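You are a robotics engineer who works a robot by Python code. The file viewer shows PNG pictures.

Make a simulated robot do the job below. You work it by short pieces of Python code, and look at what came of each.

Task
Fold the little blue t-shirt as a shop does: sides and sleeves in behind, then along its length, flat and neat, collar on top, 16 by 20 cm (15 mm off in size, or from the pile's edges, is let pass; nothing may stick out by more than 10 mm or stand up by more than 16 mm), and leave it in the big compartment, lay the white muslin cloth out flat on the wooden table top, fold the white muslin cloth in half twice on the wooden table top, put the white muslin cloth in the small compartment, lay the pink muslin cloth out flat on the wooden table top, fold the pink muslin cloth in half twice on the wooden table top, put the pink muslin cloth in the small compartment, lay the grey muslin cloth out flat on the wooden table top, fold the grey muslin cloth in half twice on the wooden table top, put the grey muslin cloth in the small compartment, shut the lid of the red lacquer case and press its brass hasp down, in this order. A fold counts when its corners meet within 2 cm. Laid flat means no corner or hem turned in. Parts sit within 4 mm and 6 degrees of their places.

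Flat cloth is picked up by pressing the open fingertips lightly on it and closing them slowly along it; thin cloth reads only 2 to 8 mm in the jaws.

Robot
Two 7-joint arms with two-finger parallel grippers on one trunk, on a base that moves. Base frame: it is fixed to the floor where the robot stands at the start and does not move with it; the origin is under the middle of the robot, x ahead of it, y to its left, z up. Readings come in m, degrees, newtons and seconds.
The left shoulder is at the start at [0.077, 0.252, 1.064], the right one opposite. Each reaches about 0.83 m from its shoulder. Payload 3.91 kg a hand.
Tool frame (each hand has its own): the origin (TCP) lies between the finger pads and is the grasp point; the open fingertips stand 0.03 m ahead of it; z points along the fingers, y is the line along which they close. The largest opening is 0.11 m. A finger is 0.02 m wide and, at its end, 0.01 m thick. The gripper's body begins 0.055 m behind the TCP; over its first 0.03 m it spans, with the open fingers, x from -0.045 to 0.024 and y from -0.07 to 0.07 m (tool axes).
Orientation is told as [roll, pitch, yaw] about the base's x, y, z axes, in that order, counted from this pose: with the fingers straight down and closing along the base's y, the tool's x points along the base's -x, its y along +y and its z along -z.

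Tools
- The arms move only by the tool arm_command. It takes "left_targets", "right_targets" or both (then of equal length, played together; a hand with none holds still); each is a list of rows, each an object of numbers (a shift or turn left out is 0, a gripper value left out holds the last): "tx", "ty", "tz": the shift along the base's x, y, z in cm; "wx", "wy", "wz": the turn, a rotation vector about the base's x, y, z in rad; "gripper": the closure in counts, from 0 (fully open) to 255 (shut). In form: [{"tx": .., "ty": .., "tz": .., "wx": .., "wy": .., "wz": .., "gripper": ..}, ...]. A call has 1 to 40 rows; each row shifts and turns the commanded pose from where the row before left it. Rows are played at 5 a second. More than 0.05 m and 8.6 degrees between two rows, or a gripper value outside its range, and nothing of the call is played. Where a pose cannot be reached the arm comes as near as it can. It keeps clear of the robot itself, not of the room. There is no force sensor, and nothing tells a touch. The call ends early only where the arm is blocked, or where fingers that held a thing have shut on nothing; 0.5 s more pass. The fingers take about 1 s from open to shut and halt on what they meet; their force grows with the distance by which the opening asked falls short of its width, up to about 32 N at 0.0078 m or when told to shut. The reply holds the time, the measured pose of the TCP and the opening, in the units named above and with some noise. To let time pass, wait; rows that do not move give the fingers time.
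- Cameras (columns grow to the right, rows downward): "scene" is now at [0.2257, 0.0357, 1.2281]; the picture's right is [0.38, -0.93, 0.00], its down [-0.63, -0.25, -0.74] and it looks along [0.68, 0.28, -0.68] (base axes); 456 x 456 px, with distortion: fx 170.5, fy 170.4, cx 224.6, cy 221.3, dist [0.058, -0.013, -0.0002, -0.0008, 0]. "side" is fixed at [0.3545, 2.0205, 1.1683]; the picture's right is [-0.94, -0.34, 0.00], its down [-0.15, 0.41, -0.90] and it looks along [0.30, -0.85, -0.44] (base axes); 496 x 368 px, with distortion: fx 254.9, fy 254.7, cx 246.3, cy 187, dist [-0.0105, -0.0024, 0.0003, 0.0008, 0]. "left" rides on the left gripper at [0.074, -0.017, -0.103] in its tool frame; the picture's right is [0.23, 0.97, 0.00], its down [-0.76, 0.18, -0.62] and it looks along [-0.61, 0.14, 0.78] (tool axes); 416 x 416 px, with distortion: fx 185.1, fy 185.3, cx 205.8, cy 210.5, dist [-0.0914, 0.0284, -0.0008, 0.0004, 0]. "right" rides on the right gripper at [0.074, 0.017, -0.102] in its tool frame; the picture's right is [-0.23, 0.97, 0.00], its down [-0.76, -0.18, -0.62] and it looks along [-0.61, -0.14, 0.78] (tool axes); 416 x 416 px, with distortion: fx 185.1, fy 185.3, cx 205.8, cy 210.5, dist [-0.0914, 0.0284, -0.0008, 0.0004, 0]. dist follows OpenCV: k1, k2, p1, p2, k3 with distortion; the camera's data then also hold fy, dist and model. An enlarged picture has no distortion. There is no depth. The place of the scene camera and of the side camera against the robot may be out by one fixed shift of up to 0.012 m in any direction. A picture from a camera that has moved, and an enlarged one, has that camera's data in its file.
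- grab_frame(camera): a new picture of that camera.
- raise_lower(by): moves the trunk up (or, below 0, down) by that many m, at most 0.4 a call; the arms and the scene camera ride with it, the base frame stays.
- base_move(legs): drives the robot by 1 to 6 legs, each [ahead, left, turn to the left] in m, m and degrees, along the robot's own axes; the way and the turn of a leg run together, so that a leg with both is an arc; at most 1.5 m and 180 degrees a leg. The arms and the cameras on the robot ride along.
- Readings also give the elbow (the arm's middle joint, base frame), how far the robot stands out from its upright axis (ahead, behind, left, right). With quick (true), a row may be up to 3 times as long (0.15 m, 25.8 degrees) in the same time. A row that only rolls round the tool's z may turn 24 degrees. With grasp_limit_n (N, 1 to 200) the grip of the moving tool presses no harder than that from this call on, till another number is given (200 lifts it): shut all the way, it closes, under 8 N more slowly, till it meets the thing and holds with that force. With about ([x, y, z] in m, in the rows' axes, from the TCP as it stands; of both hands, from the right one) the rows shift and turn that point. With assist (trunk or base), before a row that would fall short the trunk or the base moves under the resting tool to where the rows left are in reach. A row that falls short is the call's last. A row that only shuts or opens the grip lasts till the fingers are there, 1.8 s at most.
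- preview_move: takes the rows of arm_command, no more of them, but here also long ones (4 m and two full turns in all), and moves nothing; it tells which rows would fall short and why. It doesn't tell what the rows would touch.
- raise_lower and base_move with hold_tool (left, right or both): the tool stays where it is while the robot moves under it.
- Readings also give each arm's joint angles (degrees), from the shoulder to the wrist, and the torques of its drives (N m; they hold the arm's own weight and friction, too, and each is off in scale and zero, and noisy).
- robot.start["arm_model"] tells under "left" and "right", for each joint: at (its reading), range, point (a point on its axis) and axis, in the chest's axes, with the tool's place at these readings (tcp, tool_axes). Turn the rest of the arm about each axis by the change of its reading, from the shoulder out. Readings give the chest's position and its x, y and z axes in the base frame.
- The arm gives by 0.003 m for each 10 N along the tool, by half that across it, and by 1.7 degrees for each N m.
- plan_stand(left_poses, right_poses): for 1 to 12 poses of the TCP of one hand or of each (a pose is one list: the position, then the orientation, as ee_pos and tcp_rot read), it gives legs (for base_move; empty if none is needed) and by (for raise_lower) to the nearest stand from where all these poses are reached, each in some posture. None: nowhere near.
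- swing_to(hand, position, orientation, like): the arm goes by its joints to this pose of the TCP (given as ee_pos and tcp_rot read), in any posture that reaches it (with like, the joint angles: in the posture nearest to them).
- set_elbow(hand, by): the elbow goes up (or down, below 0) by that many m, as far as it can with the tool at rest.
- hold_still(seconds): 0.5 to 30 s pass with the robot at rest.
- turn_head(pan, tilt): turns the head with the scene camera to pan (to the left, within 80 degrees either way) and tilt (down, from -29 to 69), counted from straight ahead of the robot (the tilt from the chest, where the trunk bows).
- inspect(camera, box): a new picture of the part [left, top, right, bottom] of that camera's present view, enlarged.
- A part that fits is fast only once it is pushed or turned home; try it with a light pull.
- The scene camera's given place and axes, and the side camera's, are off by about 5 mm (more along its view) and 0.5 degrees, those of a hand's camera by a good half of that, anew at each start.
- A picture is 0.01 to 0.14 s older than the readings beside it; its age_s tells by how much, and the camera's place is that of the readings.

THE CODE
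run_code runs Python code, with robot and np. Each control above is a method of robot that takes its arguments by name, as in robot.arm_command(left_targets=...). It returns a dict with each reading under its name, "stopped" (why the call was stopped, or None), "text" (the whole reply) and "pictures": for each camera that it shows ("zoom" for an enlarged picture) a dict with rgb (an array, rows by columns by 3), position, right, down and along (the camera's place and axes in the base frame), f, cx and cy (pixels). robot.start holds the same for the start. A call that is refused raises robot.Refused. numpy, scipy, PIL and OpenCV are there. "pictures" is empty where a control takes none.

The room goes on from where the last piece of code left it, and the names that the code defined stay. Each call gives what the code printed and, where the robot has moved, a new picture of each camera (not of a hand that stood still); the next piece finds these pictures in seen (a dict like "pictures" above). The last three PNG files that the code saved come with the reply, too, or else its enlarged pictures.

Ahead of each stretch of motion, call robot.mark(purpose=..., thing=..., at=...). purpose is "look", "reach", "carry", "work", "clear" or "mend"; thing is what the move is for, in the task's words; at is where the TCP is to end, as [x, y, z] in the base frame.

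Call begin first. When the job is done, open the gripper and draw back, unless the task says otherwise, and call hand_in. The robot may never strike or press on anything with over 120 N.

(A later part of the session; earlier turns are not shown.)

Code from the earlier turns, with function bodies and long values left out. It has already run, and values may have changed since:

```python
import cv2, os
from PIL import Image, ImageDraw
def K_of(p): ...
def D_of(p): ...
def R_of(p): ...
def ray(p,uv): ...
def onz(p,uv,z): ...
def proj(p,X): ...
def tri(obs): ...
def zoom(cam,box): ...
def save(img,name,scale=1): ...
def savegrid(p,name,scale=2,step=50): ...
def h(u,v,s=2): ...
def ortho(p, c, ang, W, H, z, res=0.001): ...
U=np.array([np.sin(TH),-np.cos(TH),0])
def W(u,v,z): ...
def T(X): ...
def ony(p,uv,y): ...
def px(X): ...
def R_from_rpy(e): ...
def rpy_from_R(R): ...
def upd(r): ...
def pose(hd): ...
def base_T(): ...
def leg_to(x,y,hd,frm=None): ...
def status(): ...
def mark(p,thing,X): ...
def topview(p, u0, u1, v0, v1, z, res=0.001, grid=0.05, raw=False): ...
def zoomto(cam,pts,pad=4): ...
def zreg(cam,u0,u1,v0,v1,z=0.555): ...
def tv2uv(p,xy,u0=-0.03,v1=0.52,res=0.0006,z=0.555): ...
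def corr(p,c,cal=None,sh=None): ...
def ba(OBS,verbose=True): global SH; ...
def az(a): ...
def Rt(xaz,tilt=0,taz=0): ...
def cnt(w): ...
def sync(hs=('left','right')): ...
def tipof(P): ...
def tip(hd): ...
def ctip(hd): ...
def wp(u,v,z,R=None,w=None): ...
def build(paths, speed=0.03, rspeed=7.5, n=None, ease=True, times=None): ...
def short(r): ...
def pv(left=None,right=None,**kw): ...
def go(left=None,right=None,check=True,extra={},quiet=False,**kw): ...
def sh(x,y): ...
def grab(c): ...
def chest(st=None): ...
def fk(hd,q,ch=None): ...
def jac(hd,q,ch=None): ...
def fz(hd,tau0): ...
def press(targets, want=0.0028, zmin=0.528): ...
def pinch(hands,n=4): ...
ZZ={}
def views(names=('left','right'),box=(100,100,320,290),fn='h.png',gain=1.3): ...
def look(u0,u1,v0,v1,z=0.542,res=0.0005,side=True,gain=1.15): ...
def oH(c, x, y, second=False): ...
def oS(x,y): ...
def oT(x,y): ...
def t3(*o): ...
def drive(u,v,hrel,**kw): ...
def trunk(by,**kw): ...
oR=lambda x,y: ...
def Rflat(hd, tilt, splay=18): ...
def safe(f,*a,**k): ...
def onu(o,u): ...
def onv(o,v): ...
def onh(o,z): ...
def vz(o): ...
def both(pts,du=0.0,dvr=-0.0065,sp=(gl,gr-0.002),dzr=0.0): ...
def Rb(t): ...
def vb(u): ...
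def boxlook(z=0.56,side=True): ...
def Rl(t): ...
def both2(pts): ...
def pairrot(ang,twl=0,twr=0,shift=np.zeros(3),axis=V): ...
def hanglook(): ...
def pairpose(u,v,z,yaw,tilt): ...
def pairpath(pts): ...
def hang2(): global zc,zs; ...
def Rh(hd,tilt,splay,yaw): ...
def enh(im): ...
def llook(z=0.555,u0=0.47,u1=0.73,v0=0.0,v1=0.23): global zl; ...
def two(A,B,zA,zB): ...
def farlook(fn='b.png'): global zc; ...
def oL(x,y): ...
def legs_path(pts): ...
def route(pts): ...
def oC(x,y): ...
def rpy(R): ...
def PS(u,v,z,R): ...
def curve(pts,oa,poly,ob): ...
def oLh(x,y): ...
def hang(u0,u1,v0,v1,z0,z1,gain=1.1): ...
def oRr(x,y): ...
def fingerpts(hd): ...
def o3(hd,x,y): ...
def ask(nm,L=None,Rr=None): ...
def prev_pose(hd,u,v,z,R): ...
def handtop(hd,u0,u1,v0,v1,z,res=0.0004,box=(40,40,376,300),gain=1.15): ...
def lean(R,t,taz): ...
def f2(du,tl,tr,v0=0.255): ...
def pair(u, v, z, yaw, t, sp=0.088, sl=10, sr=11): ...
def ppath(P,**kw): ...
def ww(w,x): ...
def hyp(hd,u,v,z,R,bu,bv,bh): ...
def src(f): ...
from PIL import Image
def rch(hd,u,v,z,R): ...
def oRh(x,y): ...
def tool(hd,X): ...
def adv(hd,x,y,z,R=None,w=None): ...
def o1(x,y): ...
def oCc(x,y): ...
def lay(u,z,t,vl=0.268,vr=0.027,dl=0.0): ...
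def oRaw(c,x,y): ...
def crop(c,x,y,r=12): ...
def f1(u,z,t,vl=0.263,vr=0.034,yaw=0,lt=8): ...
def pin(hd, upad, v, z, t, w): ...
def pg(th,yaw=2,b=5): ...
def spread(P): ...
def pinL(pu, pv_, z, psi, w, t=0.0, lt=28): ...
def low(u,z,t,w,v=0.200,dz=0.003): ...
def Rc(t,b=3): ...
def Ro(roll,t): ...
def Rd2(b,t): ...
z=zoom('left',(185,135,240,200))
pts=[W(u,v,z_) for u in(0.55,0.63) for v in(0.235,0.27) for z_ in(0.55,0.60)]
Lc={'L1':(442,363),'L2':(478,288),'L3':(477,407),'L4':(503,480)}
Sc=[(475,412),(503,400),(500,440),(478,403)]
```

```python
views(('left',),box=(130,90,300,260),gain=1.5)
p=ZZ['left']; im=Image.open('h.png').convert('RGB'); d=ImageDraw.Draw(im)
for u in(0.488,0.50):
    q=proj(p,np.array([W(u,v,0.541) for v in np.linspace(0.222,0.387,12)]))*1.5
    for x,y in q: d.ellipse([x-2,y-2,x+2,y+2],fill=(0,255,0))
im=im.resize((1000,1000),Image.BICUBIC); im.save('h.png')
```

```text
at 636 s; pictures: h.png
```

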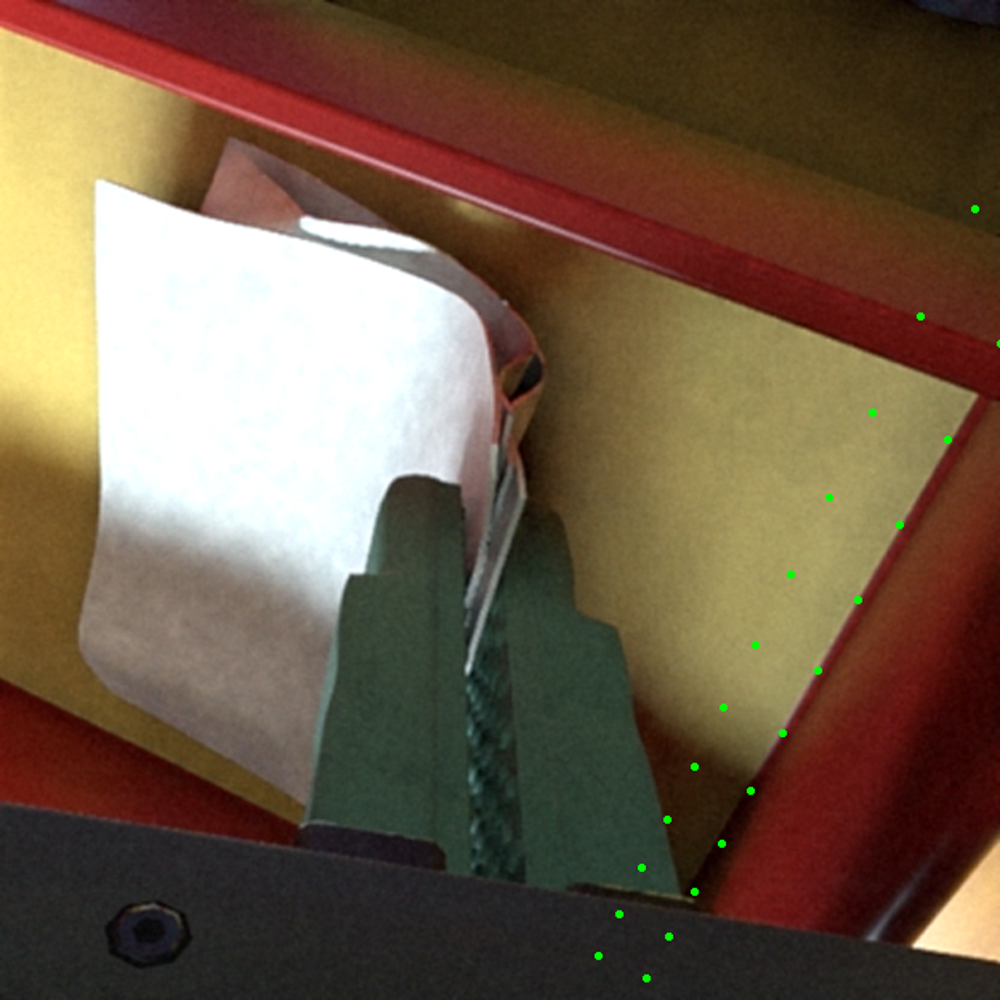

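```python
go(left=[wp(0.540,0.277,0.588,Rd2(1,22))],n=3)
mark('clear','white muslin cloth',W(0.53,0.285,0.665))
go(left=[(None,None,0.014)],n=2,ease=False)
go(left=[adv('left',0,0,-0.03),wp(0.522,0.28,0.645,Rd2(1,22)),wp(0.53,0.285,0.665,Rd2(1,20))],speed=0.012)
hang(0.48,0.73,0.2,0.4,0.54,0.66)
views(('left',),box=(130,90,300,260),gain=1.3)
```

```text
left tip [0.54   0.2767 0.5884] err mm [ 0.04   -0.3387  0.4084] w 0.0031 rot err 0.21 rows 3
left tip [0.5395 0.2768 0.5884] err mm [-0.5127 -0.2182  0.4084] w 0.0135 rot err 0.21 rows 2
left tip [0.5293 0.2847 0.665 ] err mm [-0.6964 -0.2874  0.0113] w 0.0135 rot err 0.28 rows 9
at 640 s; pictures: scene, left, side, b.png, a.png, h.png
```

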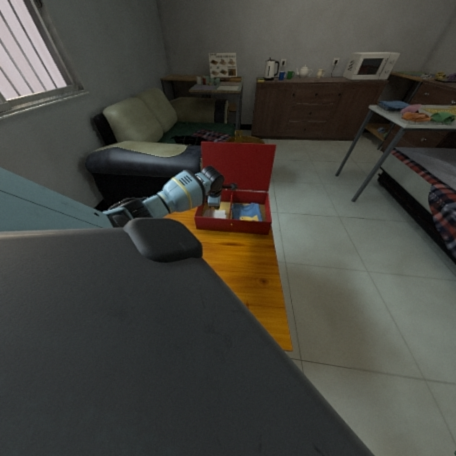

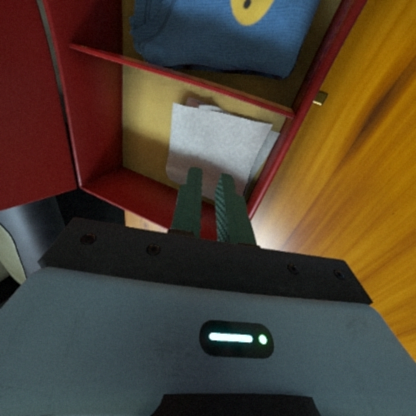

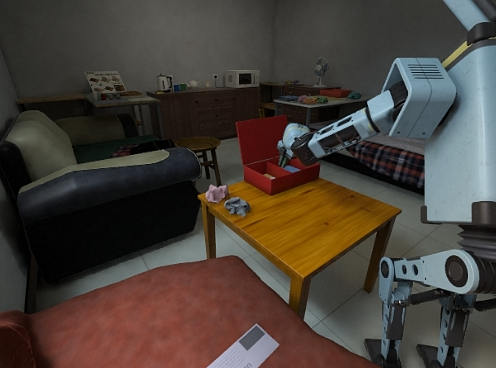

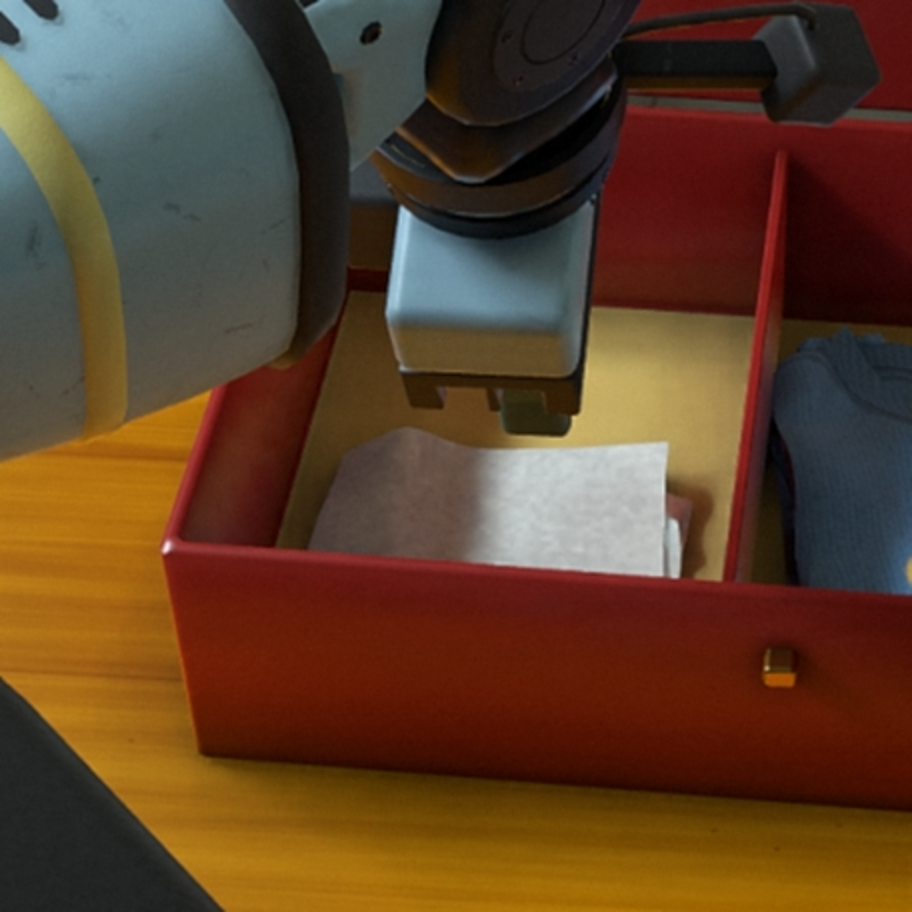

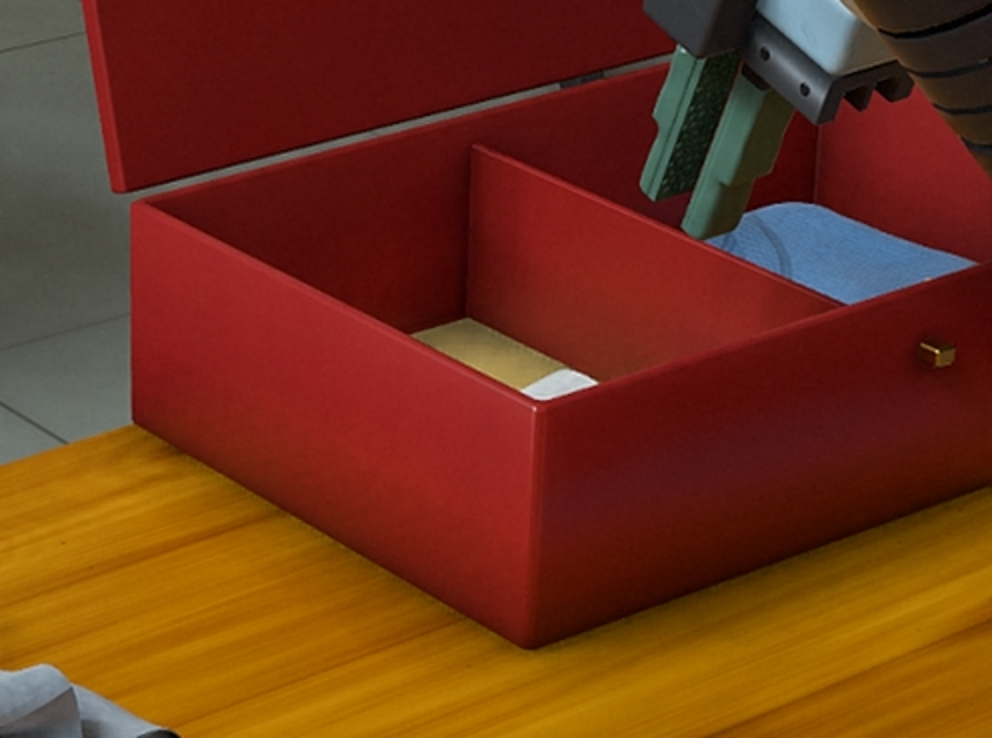

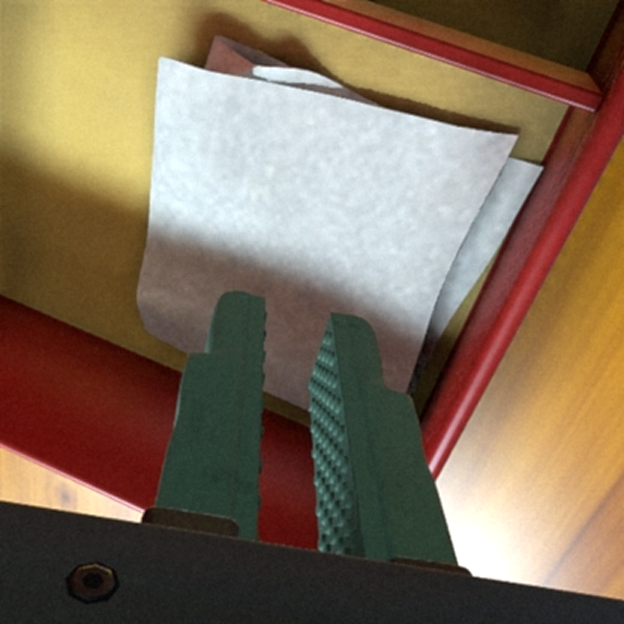

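```python
z=zoom('left',(240,105,300,165)); ZZ['left']=corr(z,'left'); ZA=ZZ['left']; save(np.clip(z['rgb']*1.5,0,255),'a.png',2)
save(handtop('left',0.47,0.66,0.21,0.40,0.548,0.00025,box=(130,70,310,250)),'b.png'); ZZ['left']=ZA
```

```text
at 640 s; pictures: a.png, b.png
```

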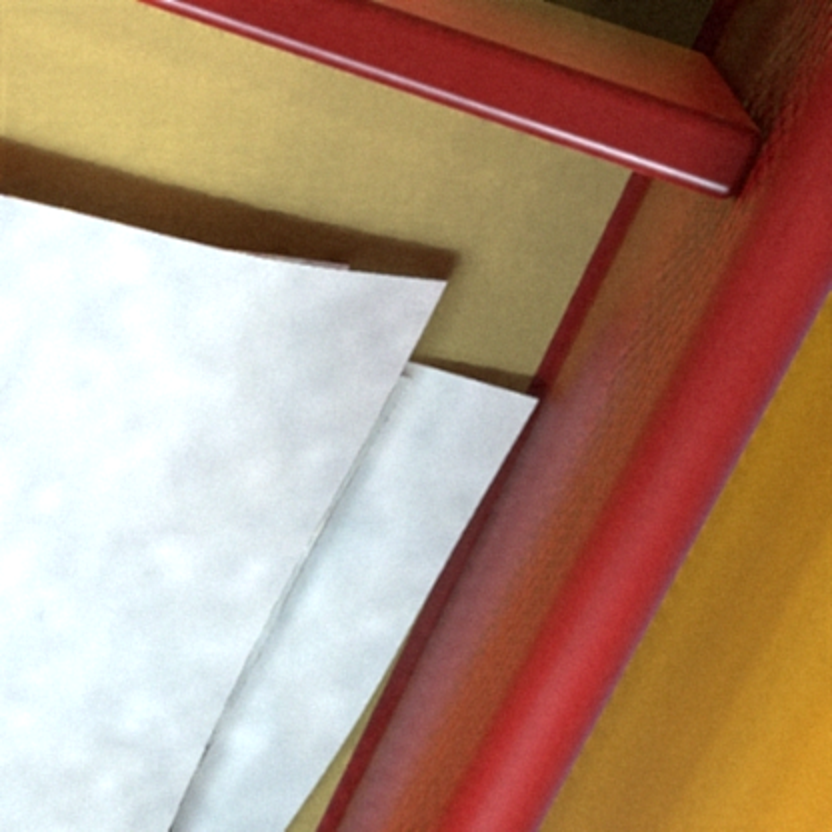

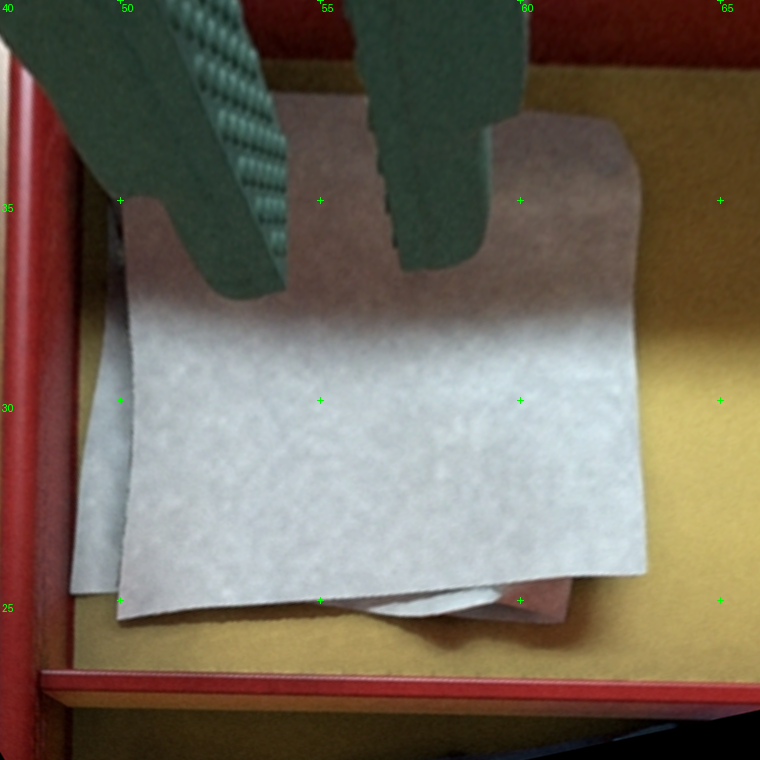

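```python
for zs in((0.550,0.548,0.545,0.544),(0.556,0.553,0.546,0.544),(0.548,0.546,0.546,0.548)):
    P={'L1':onh(oLh(445,282),zs[0]),'L2':onh(oLh(350,265),zs[1]),'L3':onh(oLh(404,373),zs[2]),'L4':onh(oLh(539,400),zs[3])}
    print({k:v.round(4) for k,v in P.items()}); spread(P)
```

```text
{'L1': array([0.4992, 0.2451, 0.55  ]), 'L2': array([0.5076, 0.2463, 0.548 ]), 'L3': array([0.4993, 0.2537, 0.545 ]), 'L4': array([0.487 , 0.2525, 0.544 ])}
L1 L2 8.7 | L1 L3 10.0 | L1 L4 15.5 | L2 L3 11.5 | L2 L4 21.9 | L3 L4 12.4 | 
{'L1': array([0.4993, 0.2443, 0.556 ]), 'L2': array([0.5075, 0.2457, 0.553 ]), 'L3': array([0.4993, 0.2536, 0.546 ]), 'L4': array([0.487 , 0.2525, 0.544 ])}
L1 L2 8.8 | L1 L3 13.6 | L1 L4 19.0 | L2 L3 13.3 | L2 L4 23.4 | L3 L4 12.5 | 
{'L1': array([0.4992, 0.2453, 0.548 ]), 'L2': array([0.5076, 0.2466, 0.546 ]), 'L3': array([0.4993, 0.2536, 0.546 ]), 'L4': array([0.4873, 0.2519, 0.548 ])}
L1 L2 8.8 | L1 L3 8.5 | L1 L4 13.6 | L2 L3 10.8 | L2 L4 21.1 | L3 L4 12.3 |
at 640 s; pictures: none, as the robot has not moved
```

```python
z=zoom('left',(160,85,245,170)); ZZ['left']=corr(z,'left'); save(np.clip(z['rgb']*1.4,0,255),'a.png',2)
pts=[W(u,v,z_) for u in(0.57,0.65) for v in(0.235,0.37) for z_ in(0.54,0.57)]
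ZZ['scene']=corr(zoomto('scene',pts),'scene'); save(np.clip(ZZ['scene']['rgb']*1.4,0,255),'b.png',2)
for t in(25,18,10,3): print(t,rch('left',0.645,0.272,0.549,Rd2(1,t)),'|',rch('left',0.572,0.24,0.548,Rd2(1,t)))
```

```text
25 trunk -0.2 | ok
18 trunk -0.25 | trunk -0.15
10 trunk -0.2 | trunk -0.2
3 trunk -0.3 | trunk -0.25
at 640 s; pictures: scene, side, a.png, b.png
```

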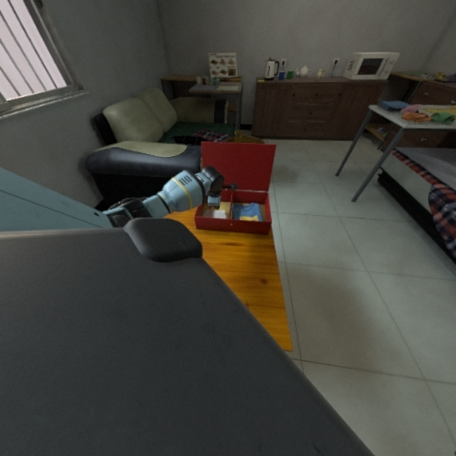

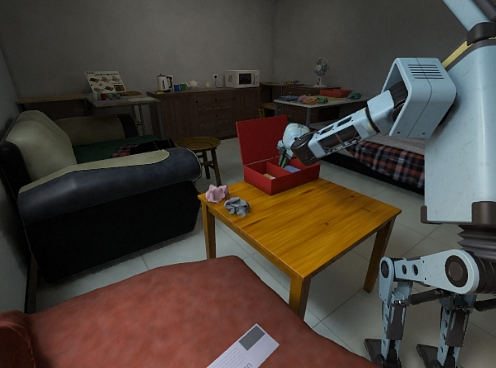

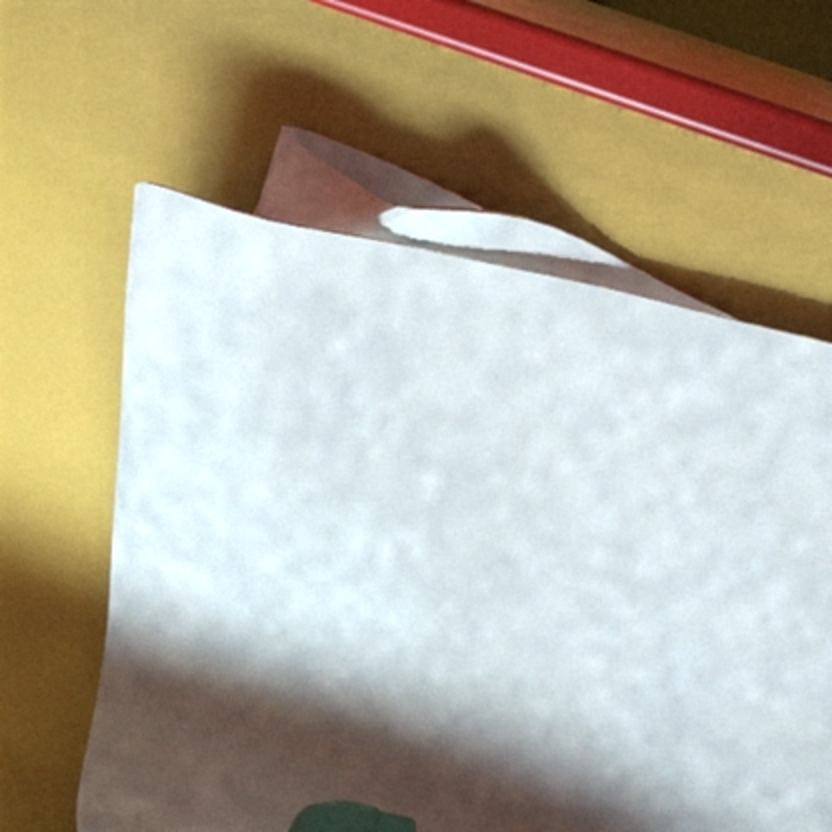

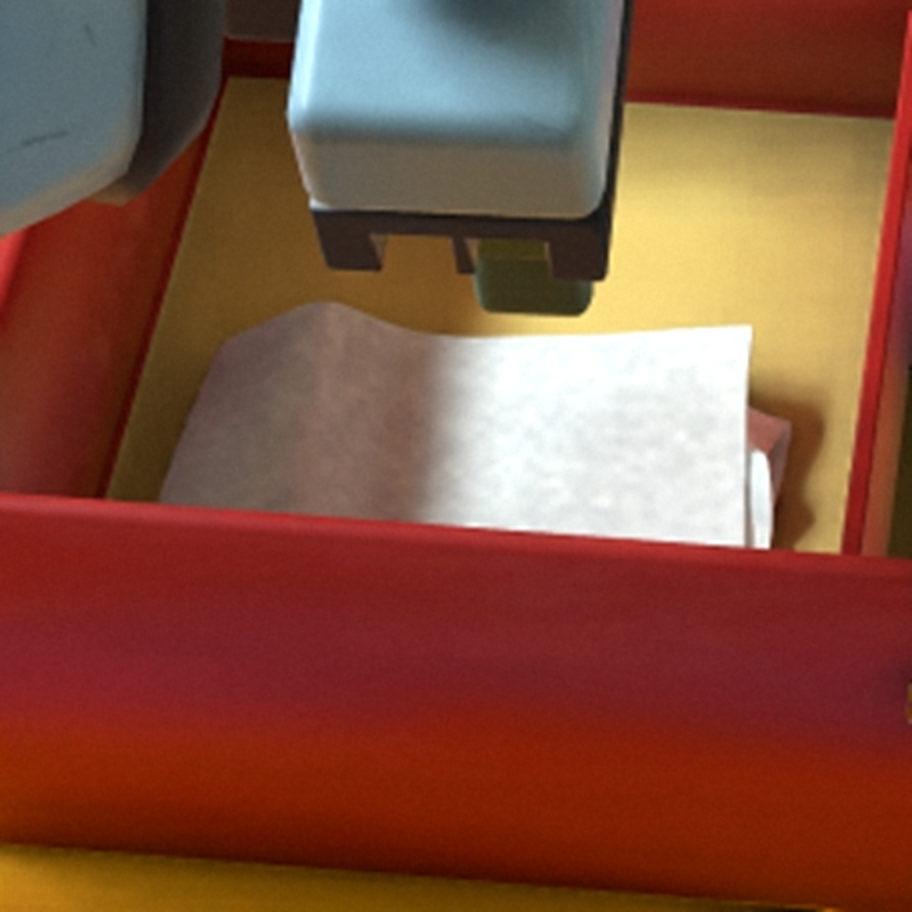

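```python
print('upper',t3(oLh(138,184),oC(750,326)))
print('lower',t3(oLh(283,127),oC(790,423)))
curve([(125,350),(115,520),(105,650),(80,800)],oLh,[(750,326),(600,333),(460,338),(400,328),(330,303),(280,318),(225,343)],oC)
curve([(400,207),(480,209),(550,226),(620,262)],oLh,[(750,450),(768,455),(773,500),(770,548)],oC)
for t in(30,34,38,42): print(t,rch('left',0.645,0.272,0.549,Rd2(1,t)))
```

```text
upper (array([0.6262, 0.2541, 0.5565]), array([1.4, 1.4]))
lower (array([0.6139, 0.2445, 0.54  ]), array([1.3, 1.3]))
(125, 350) [637. 331.] [0.6287 0.2777 0.5507] [0.2 0.2]
(115, 520) [521. 336.] [0.6288 0.3029 0.5476] [0.2 0.2]
(105, 650) [426. 332.] [0.6277 0.3236 0.5481] [0.1 0.1]
(80, 800) [313. 308.] [0.6258 0.3473 0.5551] [0. 0.]
(400, 207) [755. 451.] [0.5906 0.2489 0.5528] [0. 0.]
(480, 209) [769. 460.] [0.5762 0.2449 0.5641] [0. 0.]
(550, 226) [771. 478.] [0.5656 0.2436 0.5691] [0. 0.]
(620, 262) [769. 467.] [0.5525 0.2429 0.5847] [0. 0.]
30 trunk -0.2
34 trunk -0.15
38 trunk -0.15
42 trunk -0.15
at 640 s; pictures: scene, side
```

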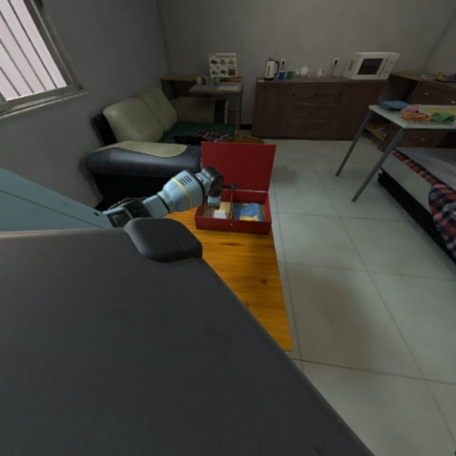

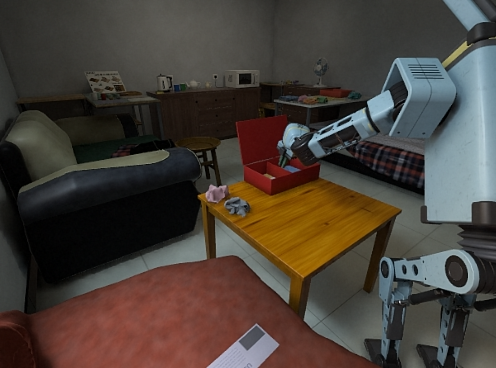

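```python
mark('mend','white muslin cloth',W(0.653,0.264,0.552))
trunk(-0.25,hold_tool='left')
go(left=[wp(0.61,0.275,0.645,Rd2(1,17)),wp(0.653,0.264,0.595,Rd2(1,15)),wp(0.653,0.264,0.552)],speed=0.025)
status()
views(('left',),box=(150,90,330,270),gain=1.3)
hang(0.57,0.70,0.23,0.38,0.54,0.62)
```

```text
left tip [0.6534 0.2636 0.5512] err mm [ 0.4082 -0.3556 -0.7714] w 0.0135 rot err 0.24 rows 10
t 646.9 stopped None base [  -0.2914    0.2808 -135.2   ] chest [-0.1994  0.1892  0.8185] travel [-0.076, 0.438]
left [0.6456 0.2643 0.5802] w 0.0135 q [106.9, 48.7, -24.5, 44.7, 40.5, -88.6, 114.1] elbow [0.3112 0.3764 0.716 ]
right [-0.1699 -0.2287  0.4508] w 0.0299 q [94.3, 62.0, -74.2, 125.9, 62.1, -83.4, -12.3] elbow [-0.4683 -0.2952  0.689 ]
at 647 s; pictures: scene, right, left, side, h.png, b.png, a.png
```

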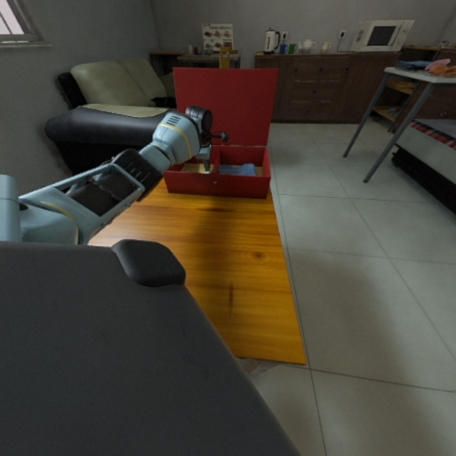

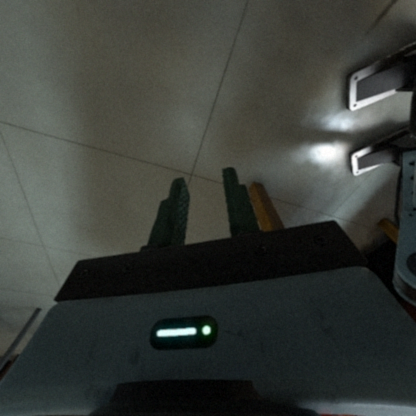

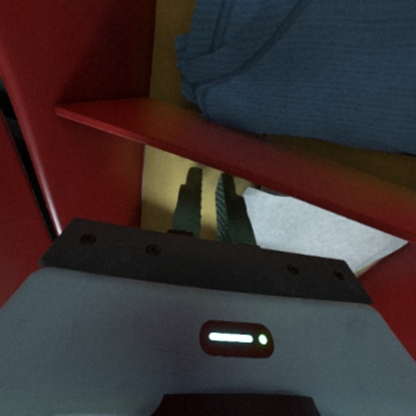

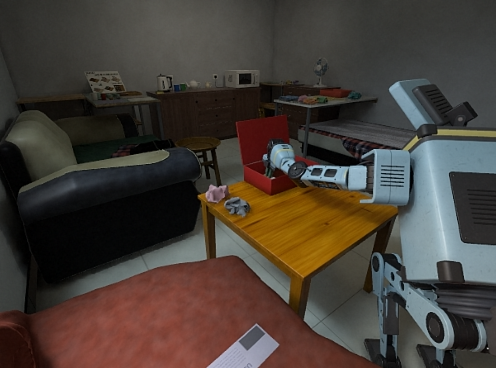

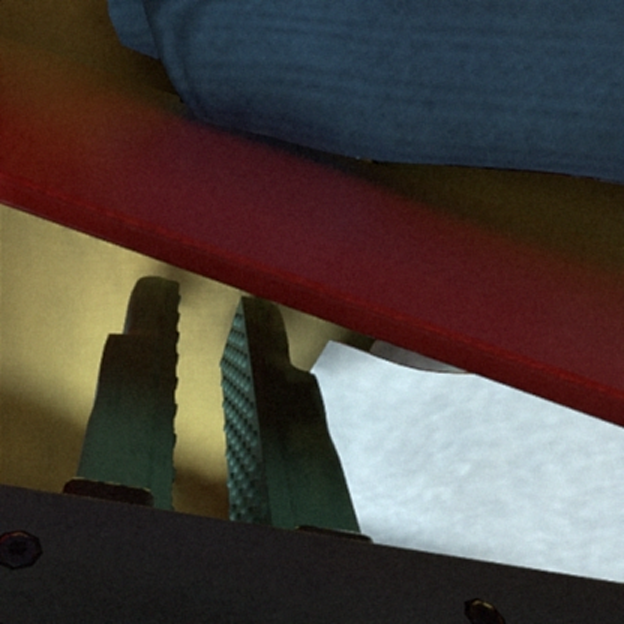

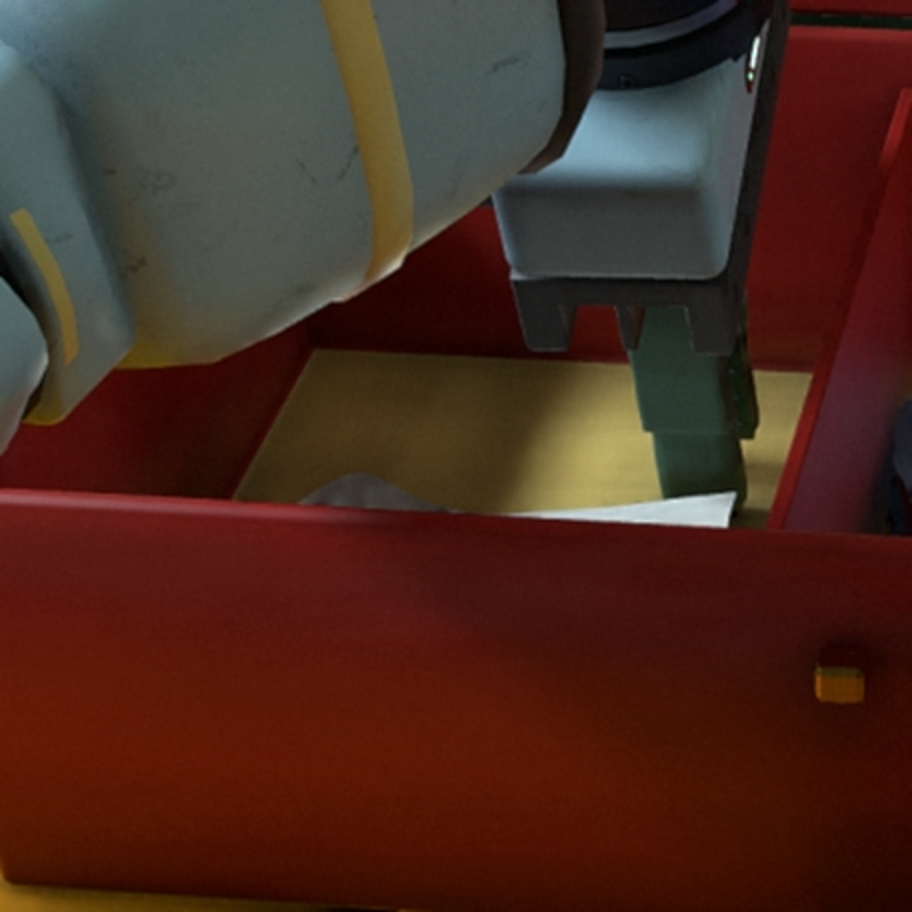

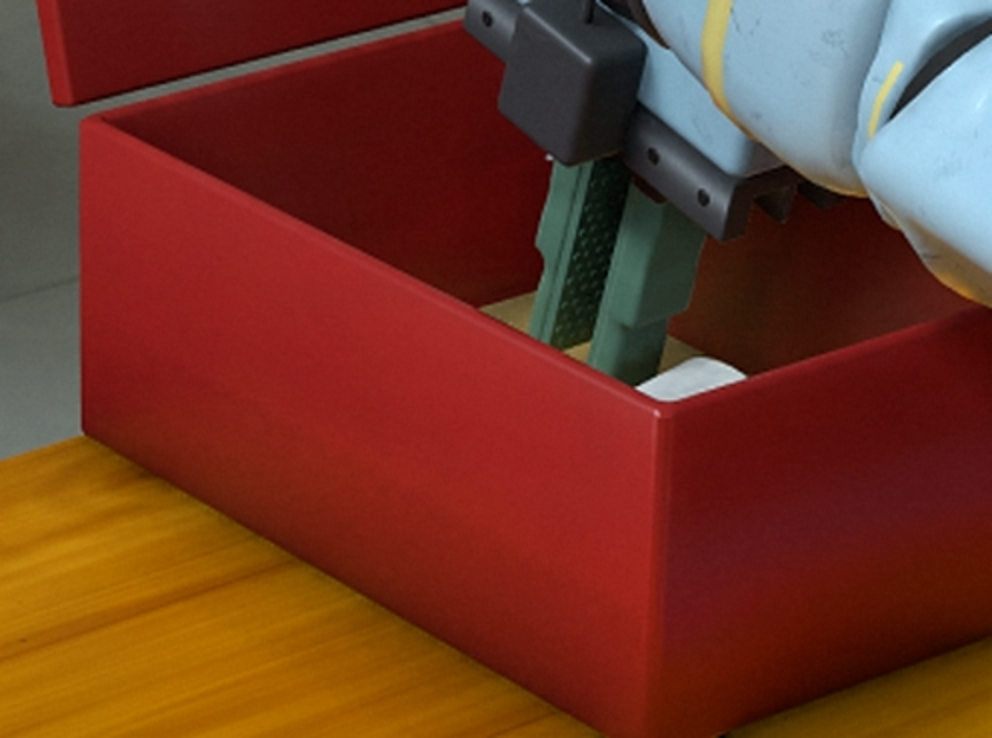

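```python
X,e=t3(oH('left',329,341),oC(736,493)); print(X,e,tool('left',X))
def nearc(fn='h.png'):
    z=zoom('left',(316,190,416,290)); ZZ['left']=corr(z,'left'); return cv2.resize(np.clip(z['rgb']*1.4,0,255).astype(np.uint8),None,fx=1.5,fy=1.5,interpolation=cv2.INTER_CUBIC)
i0=nearc(); Z0=ZZ['left']
go(left=[wp(0.634,0.264,0.552)],speed=0.004)
i1=nearc(); Z1=ZZ['left']
save(np.hstack([i0,i1]),'a.png')
views(('left',),box=(180,110,416,300),gain=1.3)
```

```text
[0.6252 0.2534 0.5568] [1.5 1.5] [ 0.0105  0.0258 -0.0124]
left tip [0.6341 0.2637 0.5517] err mm [ 0.1032 -0.2716 -0.2714] w 0.0135 rot err 0.24 rows 7
at 649 s; pictures: scene, left, side, a.png, h.png
```

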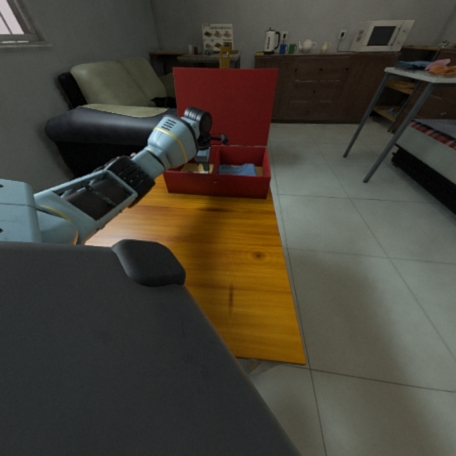

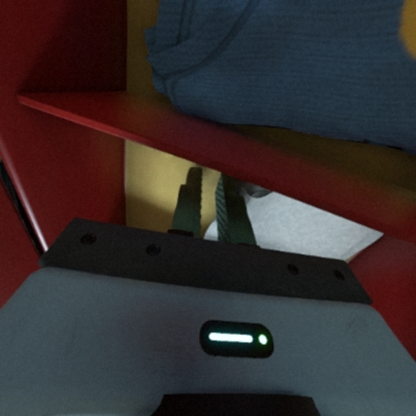

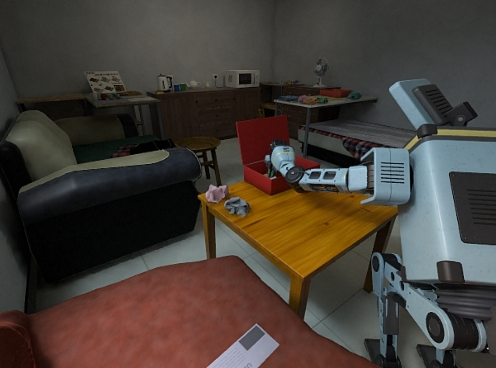

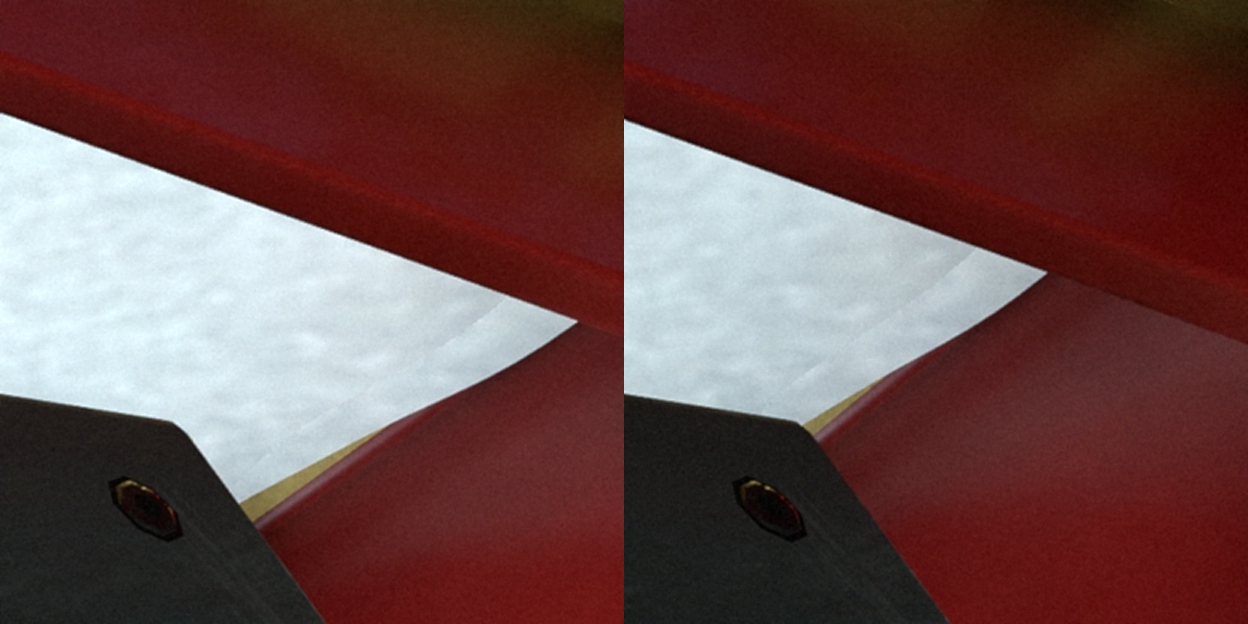

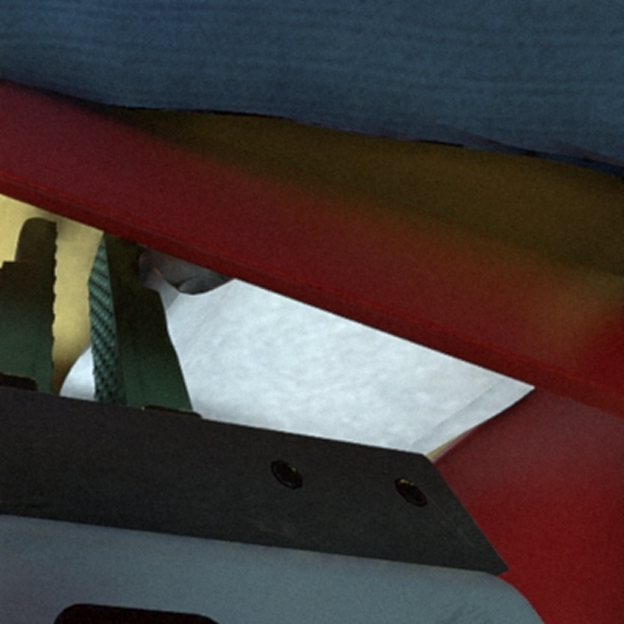

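```python
for Zk,dx,pts in((Z0,0,[(505,297),(420,355),(578,322),(480,382)]),(Z1,624,[(975,247),(880,325),(1047,272),(960,338)])):
    print([onh((Zk,h(x-dx,y,1.5)),zz).round(4) for (x,y),zz in zip(pts,(0.549,0.549,0.545,0.545))])
hang(0.57,0.66,0.23,0.33,0.54,0.60)
```

```text
[array([0.4991, 0.2575, 0.549 ]), array([0.5001, 0.27  , 0.549 ]), array([0.4851, 0.2594, 0.545 ]), array([0.4866, 0.2732, 0.545 ])]
[array([0.4995, 0.2579, 0.549 ]), array([0.5003, 0.2742, 0.549 ]), array([0.486 , 0.2599, 0.545 ]), array([0.4868, 0.2742, 0.545 ])]
at 649 s; pictures: b.png, a.png
```

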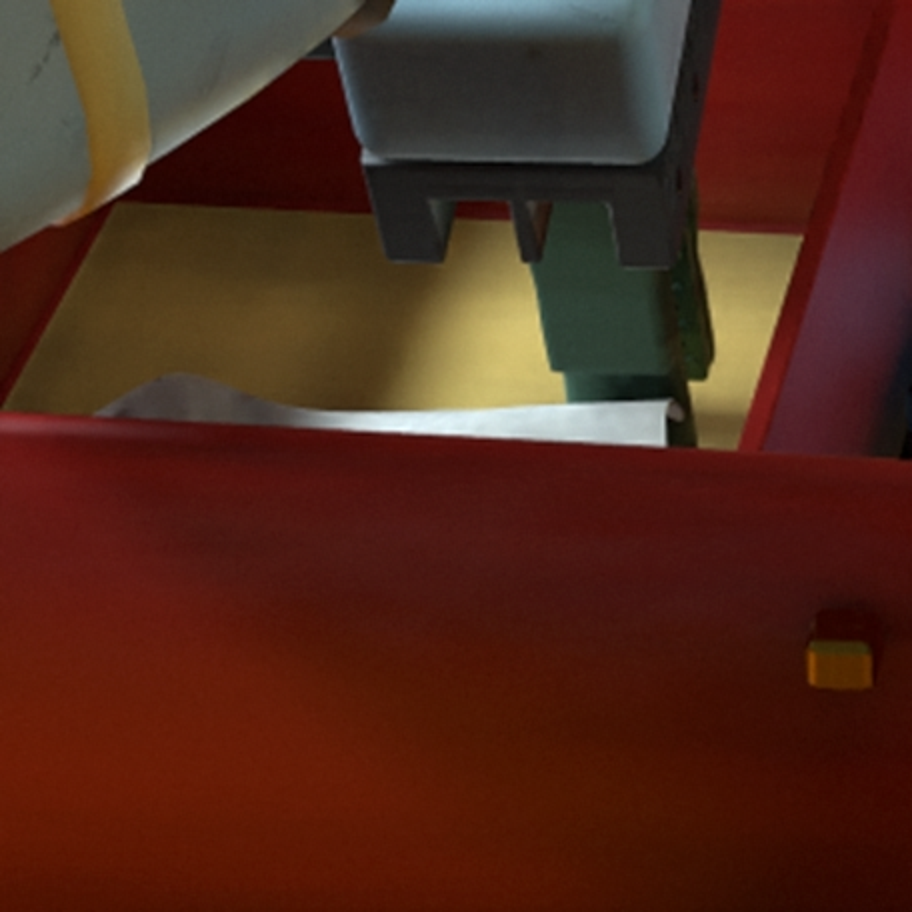

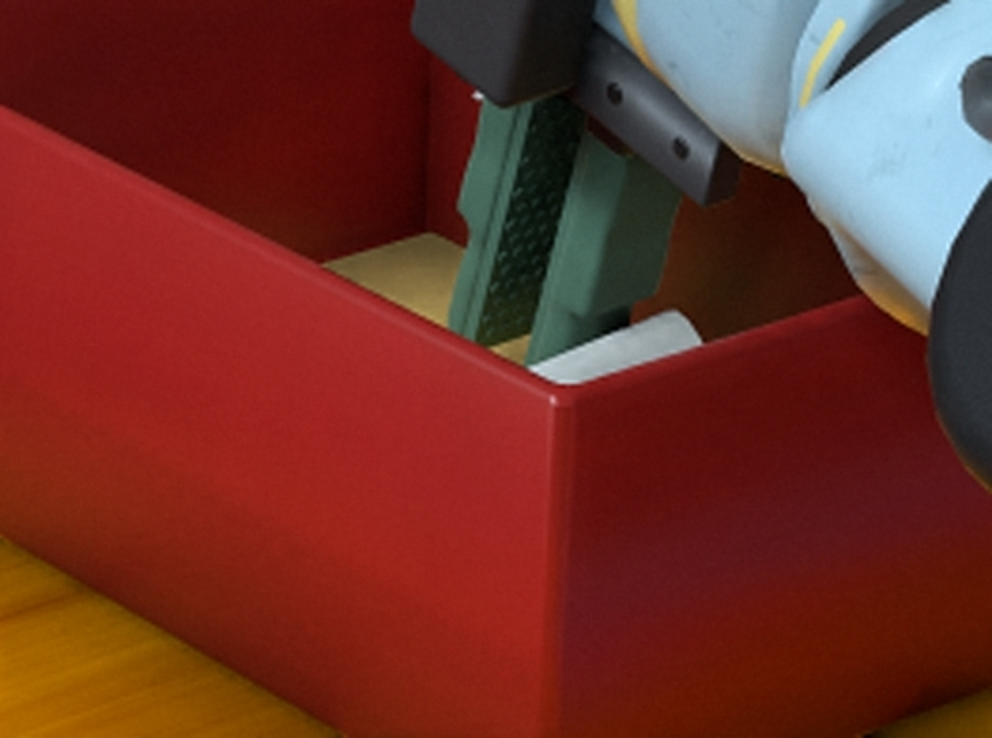

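```python
p=ZZ['left']
print('divider top edge',[onh(oH('left',x,y),0.618).round(4) for x,y in((0,195),(235,280),(535,387))])
def nf(pu,pv_,z,w=0.104,b=18,t=3,psi=0):
    R=lean(Rt(270+psi,b,270+psi),t,psi); y=R[:,1]*np.sign(R[:,1]@U)
    return (W(pu,pv_,z)+y*(w/2+0.005)+R[:,0]*0.009,R,w)
tgt=nf(0.517,0.250,0.562); print(T(tgt[0]))
mark('mend','white muslin cloth',tgt[0])
go(left=[wp(0.646,0.265,0.558),wp(0.635,0.268,0.592,Rd2(6,12),0.03),(nf(0.525,0.256,0.585)[0],tgt[1],0.104),tgt],speed=0.02)
status()
views(('left',),box=(180,100,380,280),gain=1.3)
hang(0.47,0.66,0.22,0.33,0.54,0.66)
```

```text
divider top edge [array([0.6416, 0.2242, 0.618 ]), array([0.6022, 0.2252, 0.618 ]), array([0.5553, 0.2262, 0.618 ])]
[0.5738 0.2414 0.5678]
left tip [0.5738 0.2412 0.5667] err mm [-0.0029 -0.2084 -1.0206] w 0.1037 rot err 0.35 rows 9
t 650.7 stopped None base [  -0.2914    0.2808 -135.2   ] chest [-0.1993  0.1892  0.8185] travel [-0.076, 0.438]
left [0.5723 0.2506 0.5952] w 0.1037 q [91.2, 52.9, -7.4, 63.4, 59.5, -100.3, 121.1] elbow [0.2922 0.4249 0.6809]
right [-0.1699 -0.2287  0.4507] w 0.0299 q [94.3, 62.0, -74.2, 125.9, 62.1, -83.4, -12.3] elbow [-0.4683 -0.2952  0.689 ]
at 651 s; pictures: scene, left, side, h.png, b.png, a.png
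```

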